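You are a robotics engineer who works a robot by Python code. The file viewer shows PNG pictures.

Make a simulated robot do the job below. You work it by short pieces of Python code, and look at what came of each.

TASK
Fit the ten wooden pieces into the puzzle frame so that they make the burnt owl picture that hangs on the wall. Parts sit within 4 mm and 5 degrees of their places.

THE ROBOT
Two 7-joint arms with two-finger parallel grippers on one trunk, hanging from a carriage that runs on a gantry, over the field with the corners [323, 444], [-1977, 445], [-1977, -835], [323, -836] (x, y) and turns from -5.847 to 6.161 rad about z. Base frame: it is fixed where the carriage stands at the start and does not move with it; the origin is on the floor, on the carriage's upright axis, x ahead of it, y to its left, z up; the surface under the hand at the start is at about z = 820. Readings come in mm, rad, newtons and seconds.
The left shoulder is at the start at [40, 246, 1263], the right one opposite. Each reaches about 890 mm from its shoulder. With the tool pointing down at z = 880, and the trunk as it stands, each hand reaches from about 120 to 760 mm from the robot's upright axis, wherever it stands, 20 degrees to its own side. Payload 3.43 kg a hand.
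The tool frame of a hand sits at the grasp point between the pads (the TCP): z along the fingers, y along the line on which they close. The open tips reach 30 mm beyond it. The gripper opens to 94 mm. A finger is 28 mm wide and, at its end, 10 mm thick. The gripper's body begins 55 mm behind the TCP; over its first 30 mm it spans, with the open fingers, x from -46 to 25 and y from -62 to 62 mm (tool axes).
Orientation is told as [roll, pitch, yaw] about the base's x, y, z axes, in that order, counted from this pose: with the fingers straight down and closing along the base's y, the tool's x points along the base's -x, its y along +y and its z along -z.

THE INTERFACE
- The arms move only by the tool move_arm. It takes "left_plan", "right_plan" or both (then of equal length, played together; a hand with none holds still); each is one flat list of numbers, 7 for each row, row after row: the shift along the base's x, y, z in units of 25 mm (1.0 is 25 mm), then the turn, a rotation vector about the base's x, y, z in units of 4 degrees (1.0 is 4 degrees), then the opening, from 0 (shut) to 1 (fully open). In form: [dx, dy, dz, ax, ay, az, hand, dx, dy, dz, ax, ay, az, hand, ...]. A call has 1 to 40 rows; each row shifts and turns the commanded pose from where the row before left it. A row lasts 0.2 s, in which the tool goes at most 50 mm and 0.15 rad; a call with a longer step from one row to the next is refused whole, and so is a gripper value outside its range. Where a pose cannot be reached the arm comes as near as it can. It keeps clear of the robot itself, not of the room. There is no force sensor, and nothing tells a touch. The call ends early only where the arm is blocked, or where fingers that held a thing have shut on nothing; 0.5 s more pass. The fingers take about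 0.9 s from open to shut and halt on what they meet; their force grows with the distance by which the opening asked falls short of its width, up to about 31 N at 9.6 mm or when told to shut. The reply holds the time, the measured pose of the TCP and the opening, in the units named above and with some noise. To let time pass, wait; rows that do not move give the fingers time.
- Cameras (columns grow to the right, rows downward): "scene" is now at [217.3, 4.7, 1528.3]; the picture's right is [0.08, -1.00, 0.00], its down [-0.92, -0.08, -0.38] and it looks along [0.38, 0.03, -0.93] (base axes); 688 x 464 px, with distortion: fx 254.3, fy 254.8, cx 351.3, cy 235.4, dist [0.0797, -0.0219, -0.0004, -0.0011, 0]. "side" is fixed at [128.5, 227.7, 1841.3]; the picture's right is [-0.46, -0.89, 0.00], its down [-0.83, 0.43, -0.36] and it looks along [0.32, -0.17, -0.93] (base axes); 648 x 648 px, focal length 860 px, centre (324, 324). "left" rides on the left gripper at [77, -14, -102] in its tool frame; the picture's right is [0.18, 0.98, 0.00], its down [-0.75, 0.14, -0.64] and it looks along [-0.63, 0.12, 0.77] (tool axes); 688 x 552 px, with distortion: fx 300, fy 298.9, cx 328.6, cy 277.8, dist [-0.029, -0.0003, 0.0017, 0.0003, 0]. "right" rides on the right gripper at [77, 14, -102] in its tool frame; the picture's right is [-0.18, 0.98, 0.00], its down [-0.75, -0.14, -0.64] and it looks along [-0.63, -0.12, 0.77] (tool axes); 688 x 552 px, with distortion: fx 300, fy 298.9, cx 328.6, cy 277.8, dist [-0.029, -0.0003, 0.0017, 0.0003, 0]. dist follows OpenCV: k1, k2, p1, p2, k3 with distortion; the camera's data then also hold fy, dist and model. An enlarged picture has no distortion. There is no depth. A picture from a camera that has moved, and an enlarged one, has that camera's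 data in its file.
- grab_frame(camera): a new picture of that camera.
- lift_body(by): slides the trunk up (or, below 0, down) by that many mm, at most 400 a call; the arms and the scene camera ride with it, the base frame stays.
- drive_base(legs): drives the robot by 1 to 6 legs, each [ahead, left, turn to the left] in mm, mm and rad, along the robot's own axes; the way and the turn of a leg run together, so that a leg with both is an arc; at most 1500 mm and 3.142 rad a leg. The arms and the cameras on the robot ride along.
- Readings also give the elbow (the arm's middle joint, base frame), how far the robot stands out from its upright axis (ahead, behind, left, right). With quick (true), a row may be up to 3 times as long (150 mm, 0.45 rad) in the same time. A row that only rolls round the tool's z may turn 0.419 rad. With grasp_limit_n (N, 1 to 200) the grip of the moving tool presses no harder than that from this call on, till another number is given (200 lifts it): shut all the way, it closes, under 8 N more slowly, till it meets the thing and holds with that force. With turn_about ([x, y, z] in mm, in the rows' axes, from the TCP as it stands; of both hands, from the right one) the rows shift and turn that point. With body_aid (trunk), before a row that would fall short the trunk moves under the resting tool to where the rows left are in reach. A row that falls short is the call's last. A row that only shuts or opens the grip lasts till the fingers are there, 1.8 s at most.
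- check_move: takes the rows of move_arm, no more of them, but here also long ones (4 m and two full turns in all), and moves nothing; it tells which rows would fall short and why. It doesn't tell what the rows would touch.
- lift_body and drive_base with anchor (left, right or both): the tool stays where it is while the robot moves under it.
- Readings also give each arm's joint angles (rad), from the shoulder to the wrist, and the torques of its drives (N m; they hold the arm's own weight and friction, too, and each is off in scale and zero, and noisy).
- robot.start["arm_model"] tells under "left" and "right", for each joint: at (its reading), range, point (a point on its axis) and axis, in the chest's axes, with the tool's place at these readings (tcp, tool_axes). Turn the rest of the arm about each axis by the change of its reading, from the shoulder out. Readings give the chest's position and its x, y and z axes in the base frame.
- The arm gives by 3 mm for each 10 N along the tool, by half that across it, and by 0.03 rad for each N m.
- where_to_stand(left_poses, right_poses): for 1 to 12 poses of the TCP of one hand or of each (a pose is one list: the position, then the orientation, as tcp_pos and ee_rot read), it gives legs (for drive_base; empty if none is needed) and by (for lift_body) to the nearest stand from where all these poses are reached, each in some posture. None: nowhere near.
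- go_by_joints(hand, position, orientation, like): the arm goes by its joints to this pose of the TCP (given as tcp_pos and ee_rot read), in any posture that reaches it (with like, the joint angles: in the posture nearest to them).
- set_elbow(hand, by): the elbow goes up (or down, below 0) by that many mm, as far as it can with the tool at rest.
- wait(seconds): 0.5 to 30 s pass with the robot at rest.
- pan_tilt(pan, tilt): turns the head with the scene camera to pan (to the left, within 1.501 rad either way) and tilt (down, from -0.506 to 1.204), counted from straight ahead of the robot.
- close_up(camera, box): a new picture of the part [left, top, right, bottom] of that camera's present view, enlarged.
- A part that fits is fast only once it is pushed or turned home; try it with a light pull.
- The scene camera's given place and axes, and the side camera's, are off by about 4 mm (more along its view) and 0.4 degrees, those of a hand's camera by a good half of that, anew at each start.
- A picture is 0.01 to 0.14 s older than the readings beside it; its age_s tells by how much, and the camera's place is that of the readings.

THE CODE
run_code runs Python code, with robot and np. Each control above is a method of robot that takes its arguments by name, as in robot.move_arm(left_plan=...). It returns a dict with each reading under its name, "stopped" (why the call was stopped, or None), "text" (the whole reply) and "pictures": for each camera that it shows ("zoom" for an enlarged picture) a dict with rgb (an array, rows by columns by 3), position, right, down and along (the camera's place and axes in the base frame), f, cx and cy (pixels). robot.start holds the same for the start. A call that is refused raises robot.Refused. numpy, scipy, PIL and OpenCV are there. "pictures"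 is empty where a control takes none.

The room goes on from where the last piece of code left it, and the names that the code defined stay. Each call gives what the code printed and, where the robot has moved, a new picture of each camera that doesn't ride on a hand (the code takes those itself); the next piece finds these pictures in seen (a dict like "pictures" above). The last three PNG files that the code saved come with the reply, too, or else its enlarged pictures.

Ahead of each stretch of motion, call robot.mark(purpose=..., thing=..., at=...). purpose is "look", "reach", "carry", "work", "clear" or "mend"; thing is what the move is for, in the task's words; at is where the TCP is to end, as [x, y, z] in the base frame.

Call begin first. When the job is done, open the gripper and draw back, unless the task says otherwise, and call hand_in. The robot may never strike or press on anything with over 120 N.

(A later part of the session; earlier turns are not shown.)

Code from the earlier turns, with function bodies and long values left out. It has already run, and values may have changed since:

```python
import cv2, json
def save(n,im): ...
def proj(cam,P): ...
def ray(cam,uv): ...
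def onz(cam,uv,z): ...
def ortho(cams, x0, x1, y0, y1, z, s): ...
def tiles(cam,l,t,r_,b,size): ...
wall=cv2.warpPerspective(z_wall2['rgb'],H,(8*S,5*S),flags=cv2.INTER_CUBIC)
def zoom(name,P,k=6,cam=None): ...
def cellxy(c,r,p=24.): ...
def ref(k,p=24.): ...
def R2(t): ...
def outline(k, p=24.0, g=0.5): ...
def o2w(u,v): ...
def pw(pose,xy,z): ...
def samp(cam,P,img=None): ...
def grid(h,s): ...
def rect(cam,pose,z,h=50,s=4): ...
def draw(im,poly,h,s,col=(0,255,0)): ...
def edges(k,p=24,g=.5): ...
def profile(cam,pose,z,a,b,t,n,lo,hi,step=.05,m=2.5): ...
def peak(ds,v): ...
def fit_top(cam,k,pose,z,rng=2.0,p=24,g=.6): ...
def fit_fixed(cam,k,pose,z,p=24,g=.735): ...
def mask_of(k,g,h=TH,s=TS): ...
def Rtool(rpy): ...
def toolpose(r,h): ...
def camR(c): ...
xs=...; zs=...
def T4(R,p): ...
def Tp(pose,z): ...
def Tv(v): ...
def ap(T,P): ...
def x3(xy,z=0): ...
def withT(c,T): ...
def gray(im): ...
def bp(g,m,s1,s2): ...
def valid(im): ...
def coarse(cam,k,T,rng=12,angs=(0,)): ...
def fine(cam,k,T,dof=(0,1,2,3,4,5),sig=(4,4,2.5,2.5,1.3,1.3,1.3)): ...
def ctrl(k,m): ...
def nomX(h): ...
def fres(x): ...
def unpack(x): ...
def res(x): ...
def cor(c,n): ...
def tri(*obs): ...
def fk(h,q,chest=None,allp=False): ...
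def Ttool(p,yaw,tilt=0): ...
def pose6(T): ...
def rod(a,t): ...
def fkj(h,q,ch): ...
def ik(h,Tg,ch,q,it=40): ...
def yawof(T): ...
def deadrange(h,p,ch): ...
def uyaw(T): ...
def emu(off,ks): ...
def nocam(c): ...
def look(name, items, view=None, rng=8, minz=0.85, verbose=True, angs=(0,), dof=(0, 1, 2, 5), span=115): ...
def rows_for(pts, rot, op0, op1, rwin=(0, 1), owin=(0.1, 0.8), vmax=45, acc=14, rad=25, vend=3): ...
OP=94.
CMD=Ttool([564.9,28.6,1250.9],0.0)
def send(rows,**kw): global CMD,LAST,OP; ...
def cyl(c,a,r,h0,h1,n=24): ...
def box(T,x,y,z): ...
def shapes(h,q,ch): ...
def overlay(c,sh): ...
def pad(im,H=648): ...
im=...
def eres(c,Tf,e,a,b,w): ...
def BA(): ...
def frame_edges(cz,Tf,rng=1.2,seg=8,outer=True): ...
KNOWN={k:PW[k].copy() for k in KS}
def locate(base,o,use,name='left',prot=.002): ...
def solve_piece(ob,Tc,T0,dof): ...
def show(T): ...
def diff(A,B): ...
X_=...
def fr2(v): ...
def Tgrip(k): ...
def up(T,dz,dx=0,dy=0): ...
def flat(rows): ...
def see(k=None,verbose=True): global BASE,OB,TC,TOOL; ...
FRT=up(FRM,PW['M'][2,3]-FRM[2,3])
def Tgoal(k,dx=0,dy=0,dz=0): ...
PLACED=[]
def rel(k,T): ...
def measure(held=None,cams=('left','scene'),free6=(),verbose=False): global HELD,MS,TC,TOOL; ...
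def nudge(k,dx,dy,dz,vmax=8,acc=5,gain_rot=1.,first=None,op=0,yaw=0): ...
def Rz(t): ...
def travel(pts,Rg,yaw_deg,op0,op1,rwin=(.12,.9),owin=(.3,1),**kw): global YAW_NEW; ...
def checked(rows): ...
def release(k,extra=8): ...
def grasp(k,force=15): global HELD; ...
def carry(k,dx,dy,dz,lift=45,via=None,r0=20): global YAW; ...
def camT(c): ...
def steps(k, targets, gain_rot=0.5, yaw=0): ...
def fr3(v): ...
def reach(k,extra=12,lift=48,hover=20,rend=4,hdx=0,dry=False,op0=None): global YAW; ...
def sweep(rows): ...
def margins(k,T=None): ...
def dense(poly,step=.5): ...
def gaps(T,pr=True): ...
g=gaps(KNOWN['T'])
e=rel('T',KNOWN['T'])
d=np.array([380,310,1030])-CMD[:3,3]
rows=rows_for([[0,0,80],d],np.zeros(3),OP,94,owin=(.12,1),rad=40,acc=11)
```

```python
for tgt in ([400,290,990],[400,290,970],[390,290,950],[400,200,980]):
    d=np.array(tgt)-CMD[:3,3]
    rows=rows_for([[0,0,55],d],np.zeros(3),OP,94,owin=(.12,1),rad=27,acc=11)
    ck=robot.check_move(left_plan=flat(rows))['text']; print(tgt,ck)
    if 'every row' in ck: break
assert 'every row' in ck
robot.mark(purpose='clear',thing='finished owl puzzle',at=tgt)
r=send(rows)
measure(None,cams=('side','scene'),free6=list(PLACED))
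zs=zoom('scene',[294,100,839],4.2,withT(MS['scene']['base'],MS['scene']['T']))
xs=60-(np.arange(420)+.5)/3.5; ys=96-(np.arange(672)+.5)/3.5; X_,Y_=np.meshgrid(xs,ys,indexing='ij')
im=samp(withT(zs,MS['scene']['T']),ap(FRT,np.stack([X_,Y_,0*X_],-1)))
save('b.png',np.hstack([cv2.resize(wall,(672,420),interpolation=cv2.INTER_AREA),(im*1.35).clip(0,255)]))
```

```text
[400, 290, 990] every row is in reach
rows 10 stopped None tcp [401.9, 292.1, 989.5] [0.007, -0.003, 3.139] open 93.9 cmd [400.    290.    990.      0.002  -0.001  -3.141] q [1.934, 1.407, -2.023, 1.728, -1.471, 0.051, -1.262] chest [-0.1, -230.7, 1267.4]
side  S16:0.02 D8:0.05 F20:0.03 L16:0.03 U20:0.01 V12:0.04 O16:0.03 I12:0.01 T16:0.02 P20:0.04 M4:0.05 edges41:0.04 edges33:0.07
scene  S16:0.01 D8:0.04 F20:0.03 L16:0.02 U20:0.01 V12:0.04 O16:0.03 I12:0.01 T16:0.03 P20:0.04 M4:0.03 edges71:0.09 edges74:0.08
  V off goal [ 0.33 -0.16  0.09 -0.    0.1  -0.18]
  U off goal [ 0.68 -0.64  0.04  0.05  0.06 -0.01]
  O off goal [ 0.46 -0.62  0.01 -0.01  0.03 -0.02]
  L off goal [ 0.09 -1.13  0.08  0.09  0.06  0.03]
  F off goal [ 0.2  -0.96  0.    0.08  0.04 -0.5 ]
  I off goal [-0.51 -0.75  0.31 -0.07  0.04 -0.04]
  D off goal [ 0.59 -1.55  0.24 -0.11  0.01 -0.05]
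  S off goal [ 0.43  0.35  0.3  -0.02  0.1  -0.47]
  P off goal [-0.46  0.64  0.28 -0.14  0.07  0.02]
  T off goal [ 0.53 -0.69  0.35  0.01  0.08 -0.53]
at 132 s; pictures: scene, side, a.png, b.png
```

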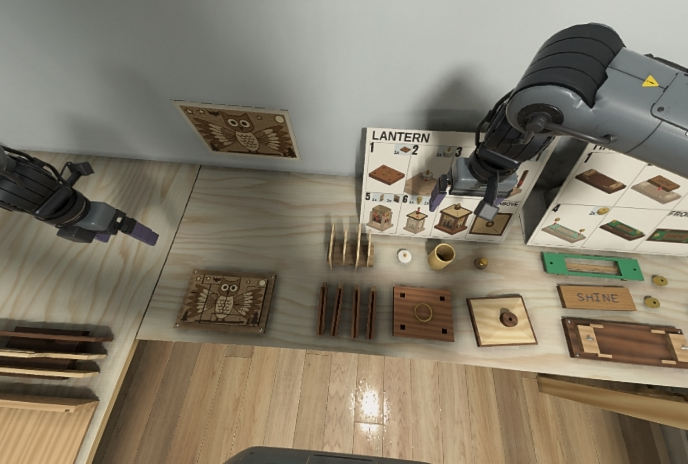

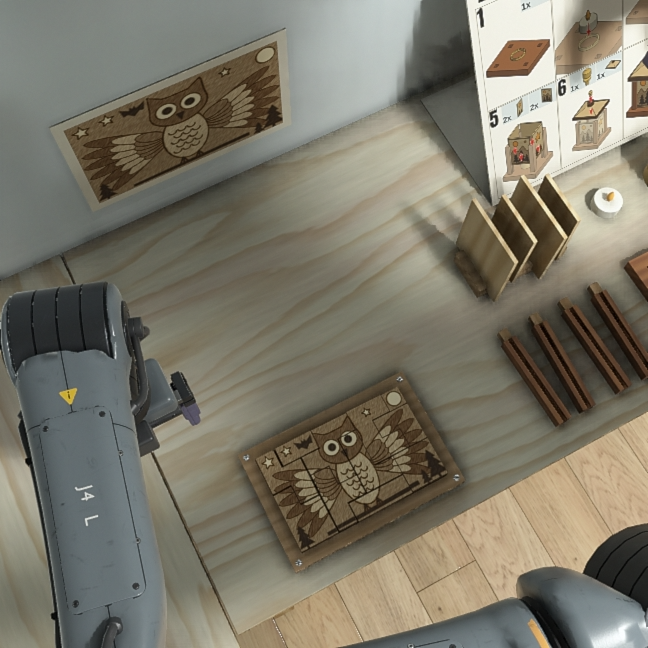

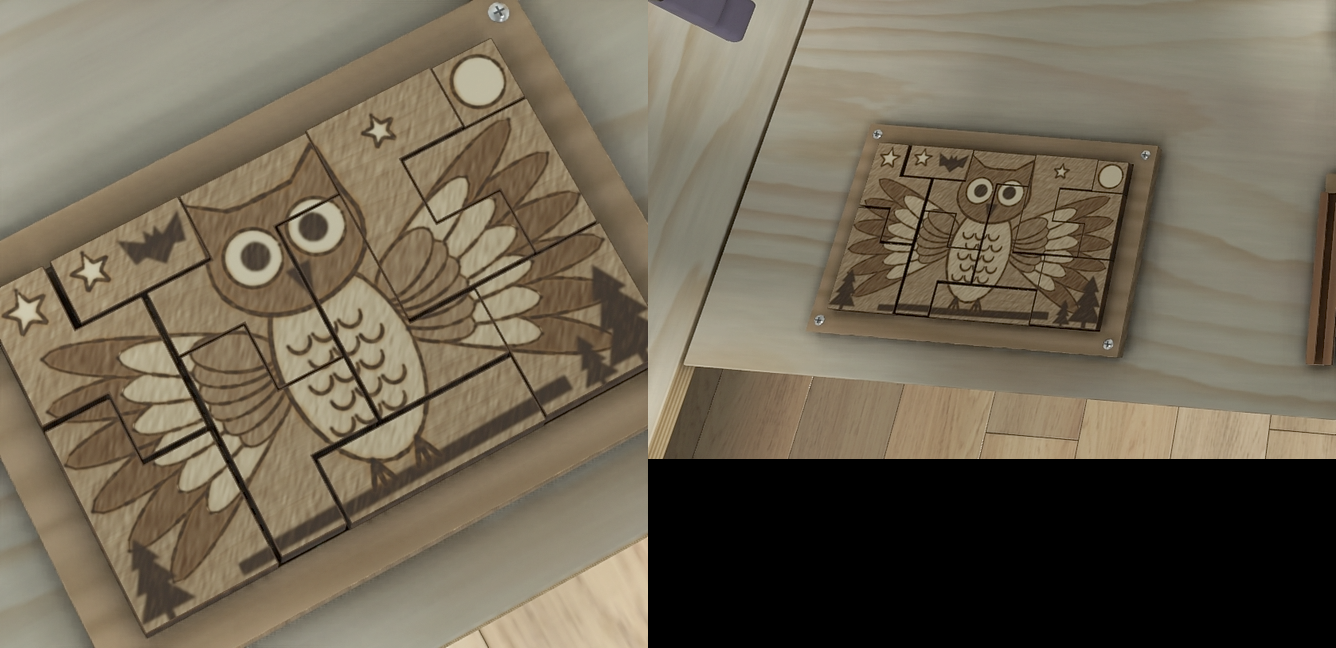

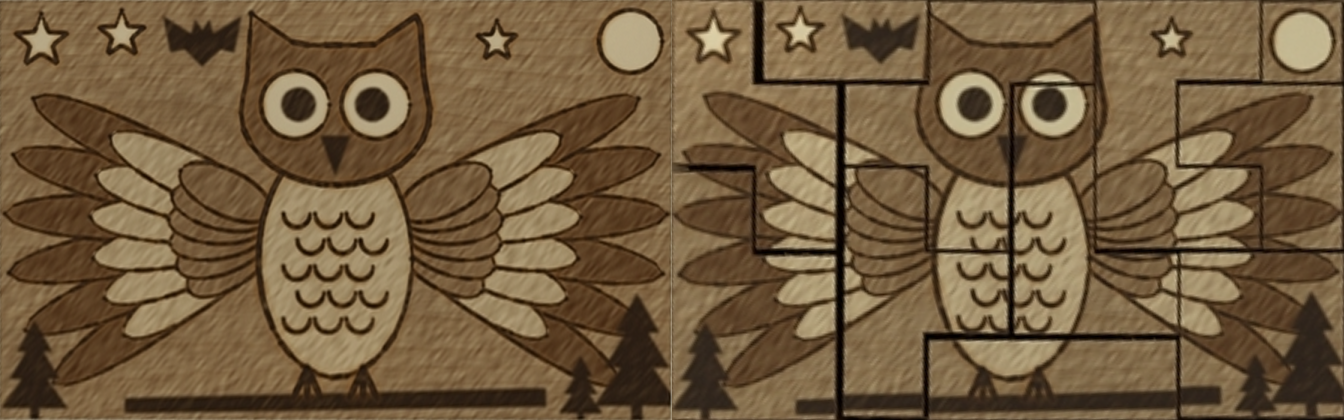

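Request:
hand_in()

```text
Handed in.
```

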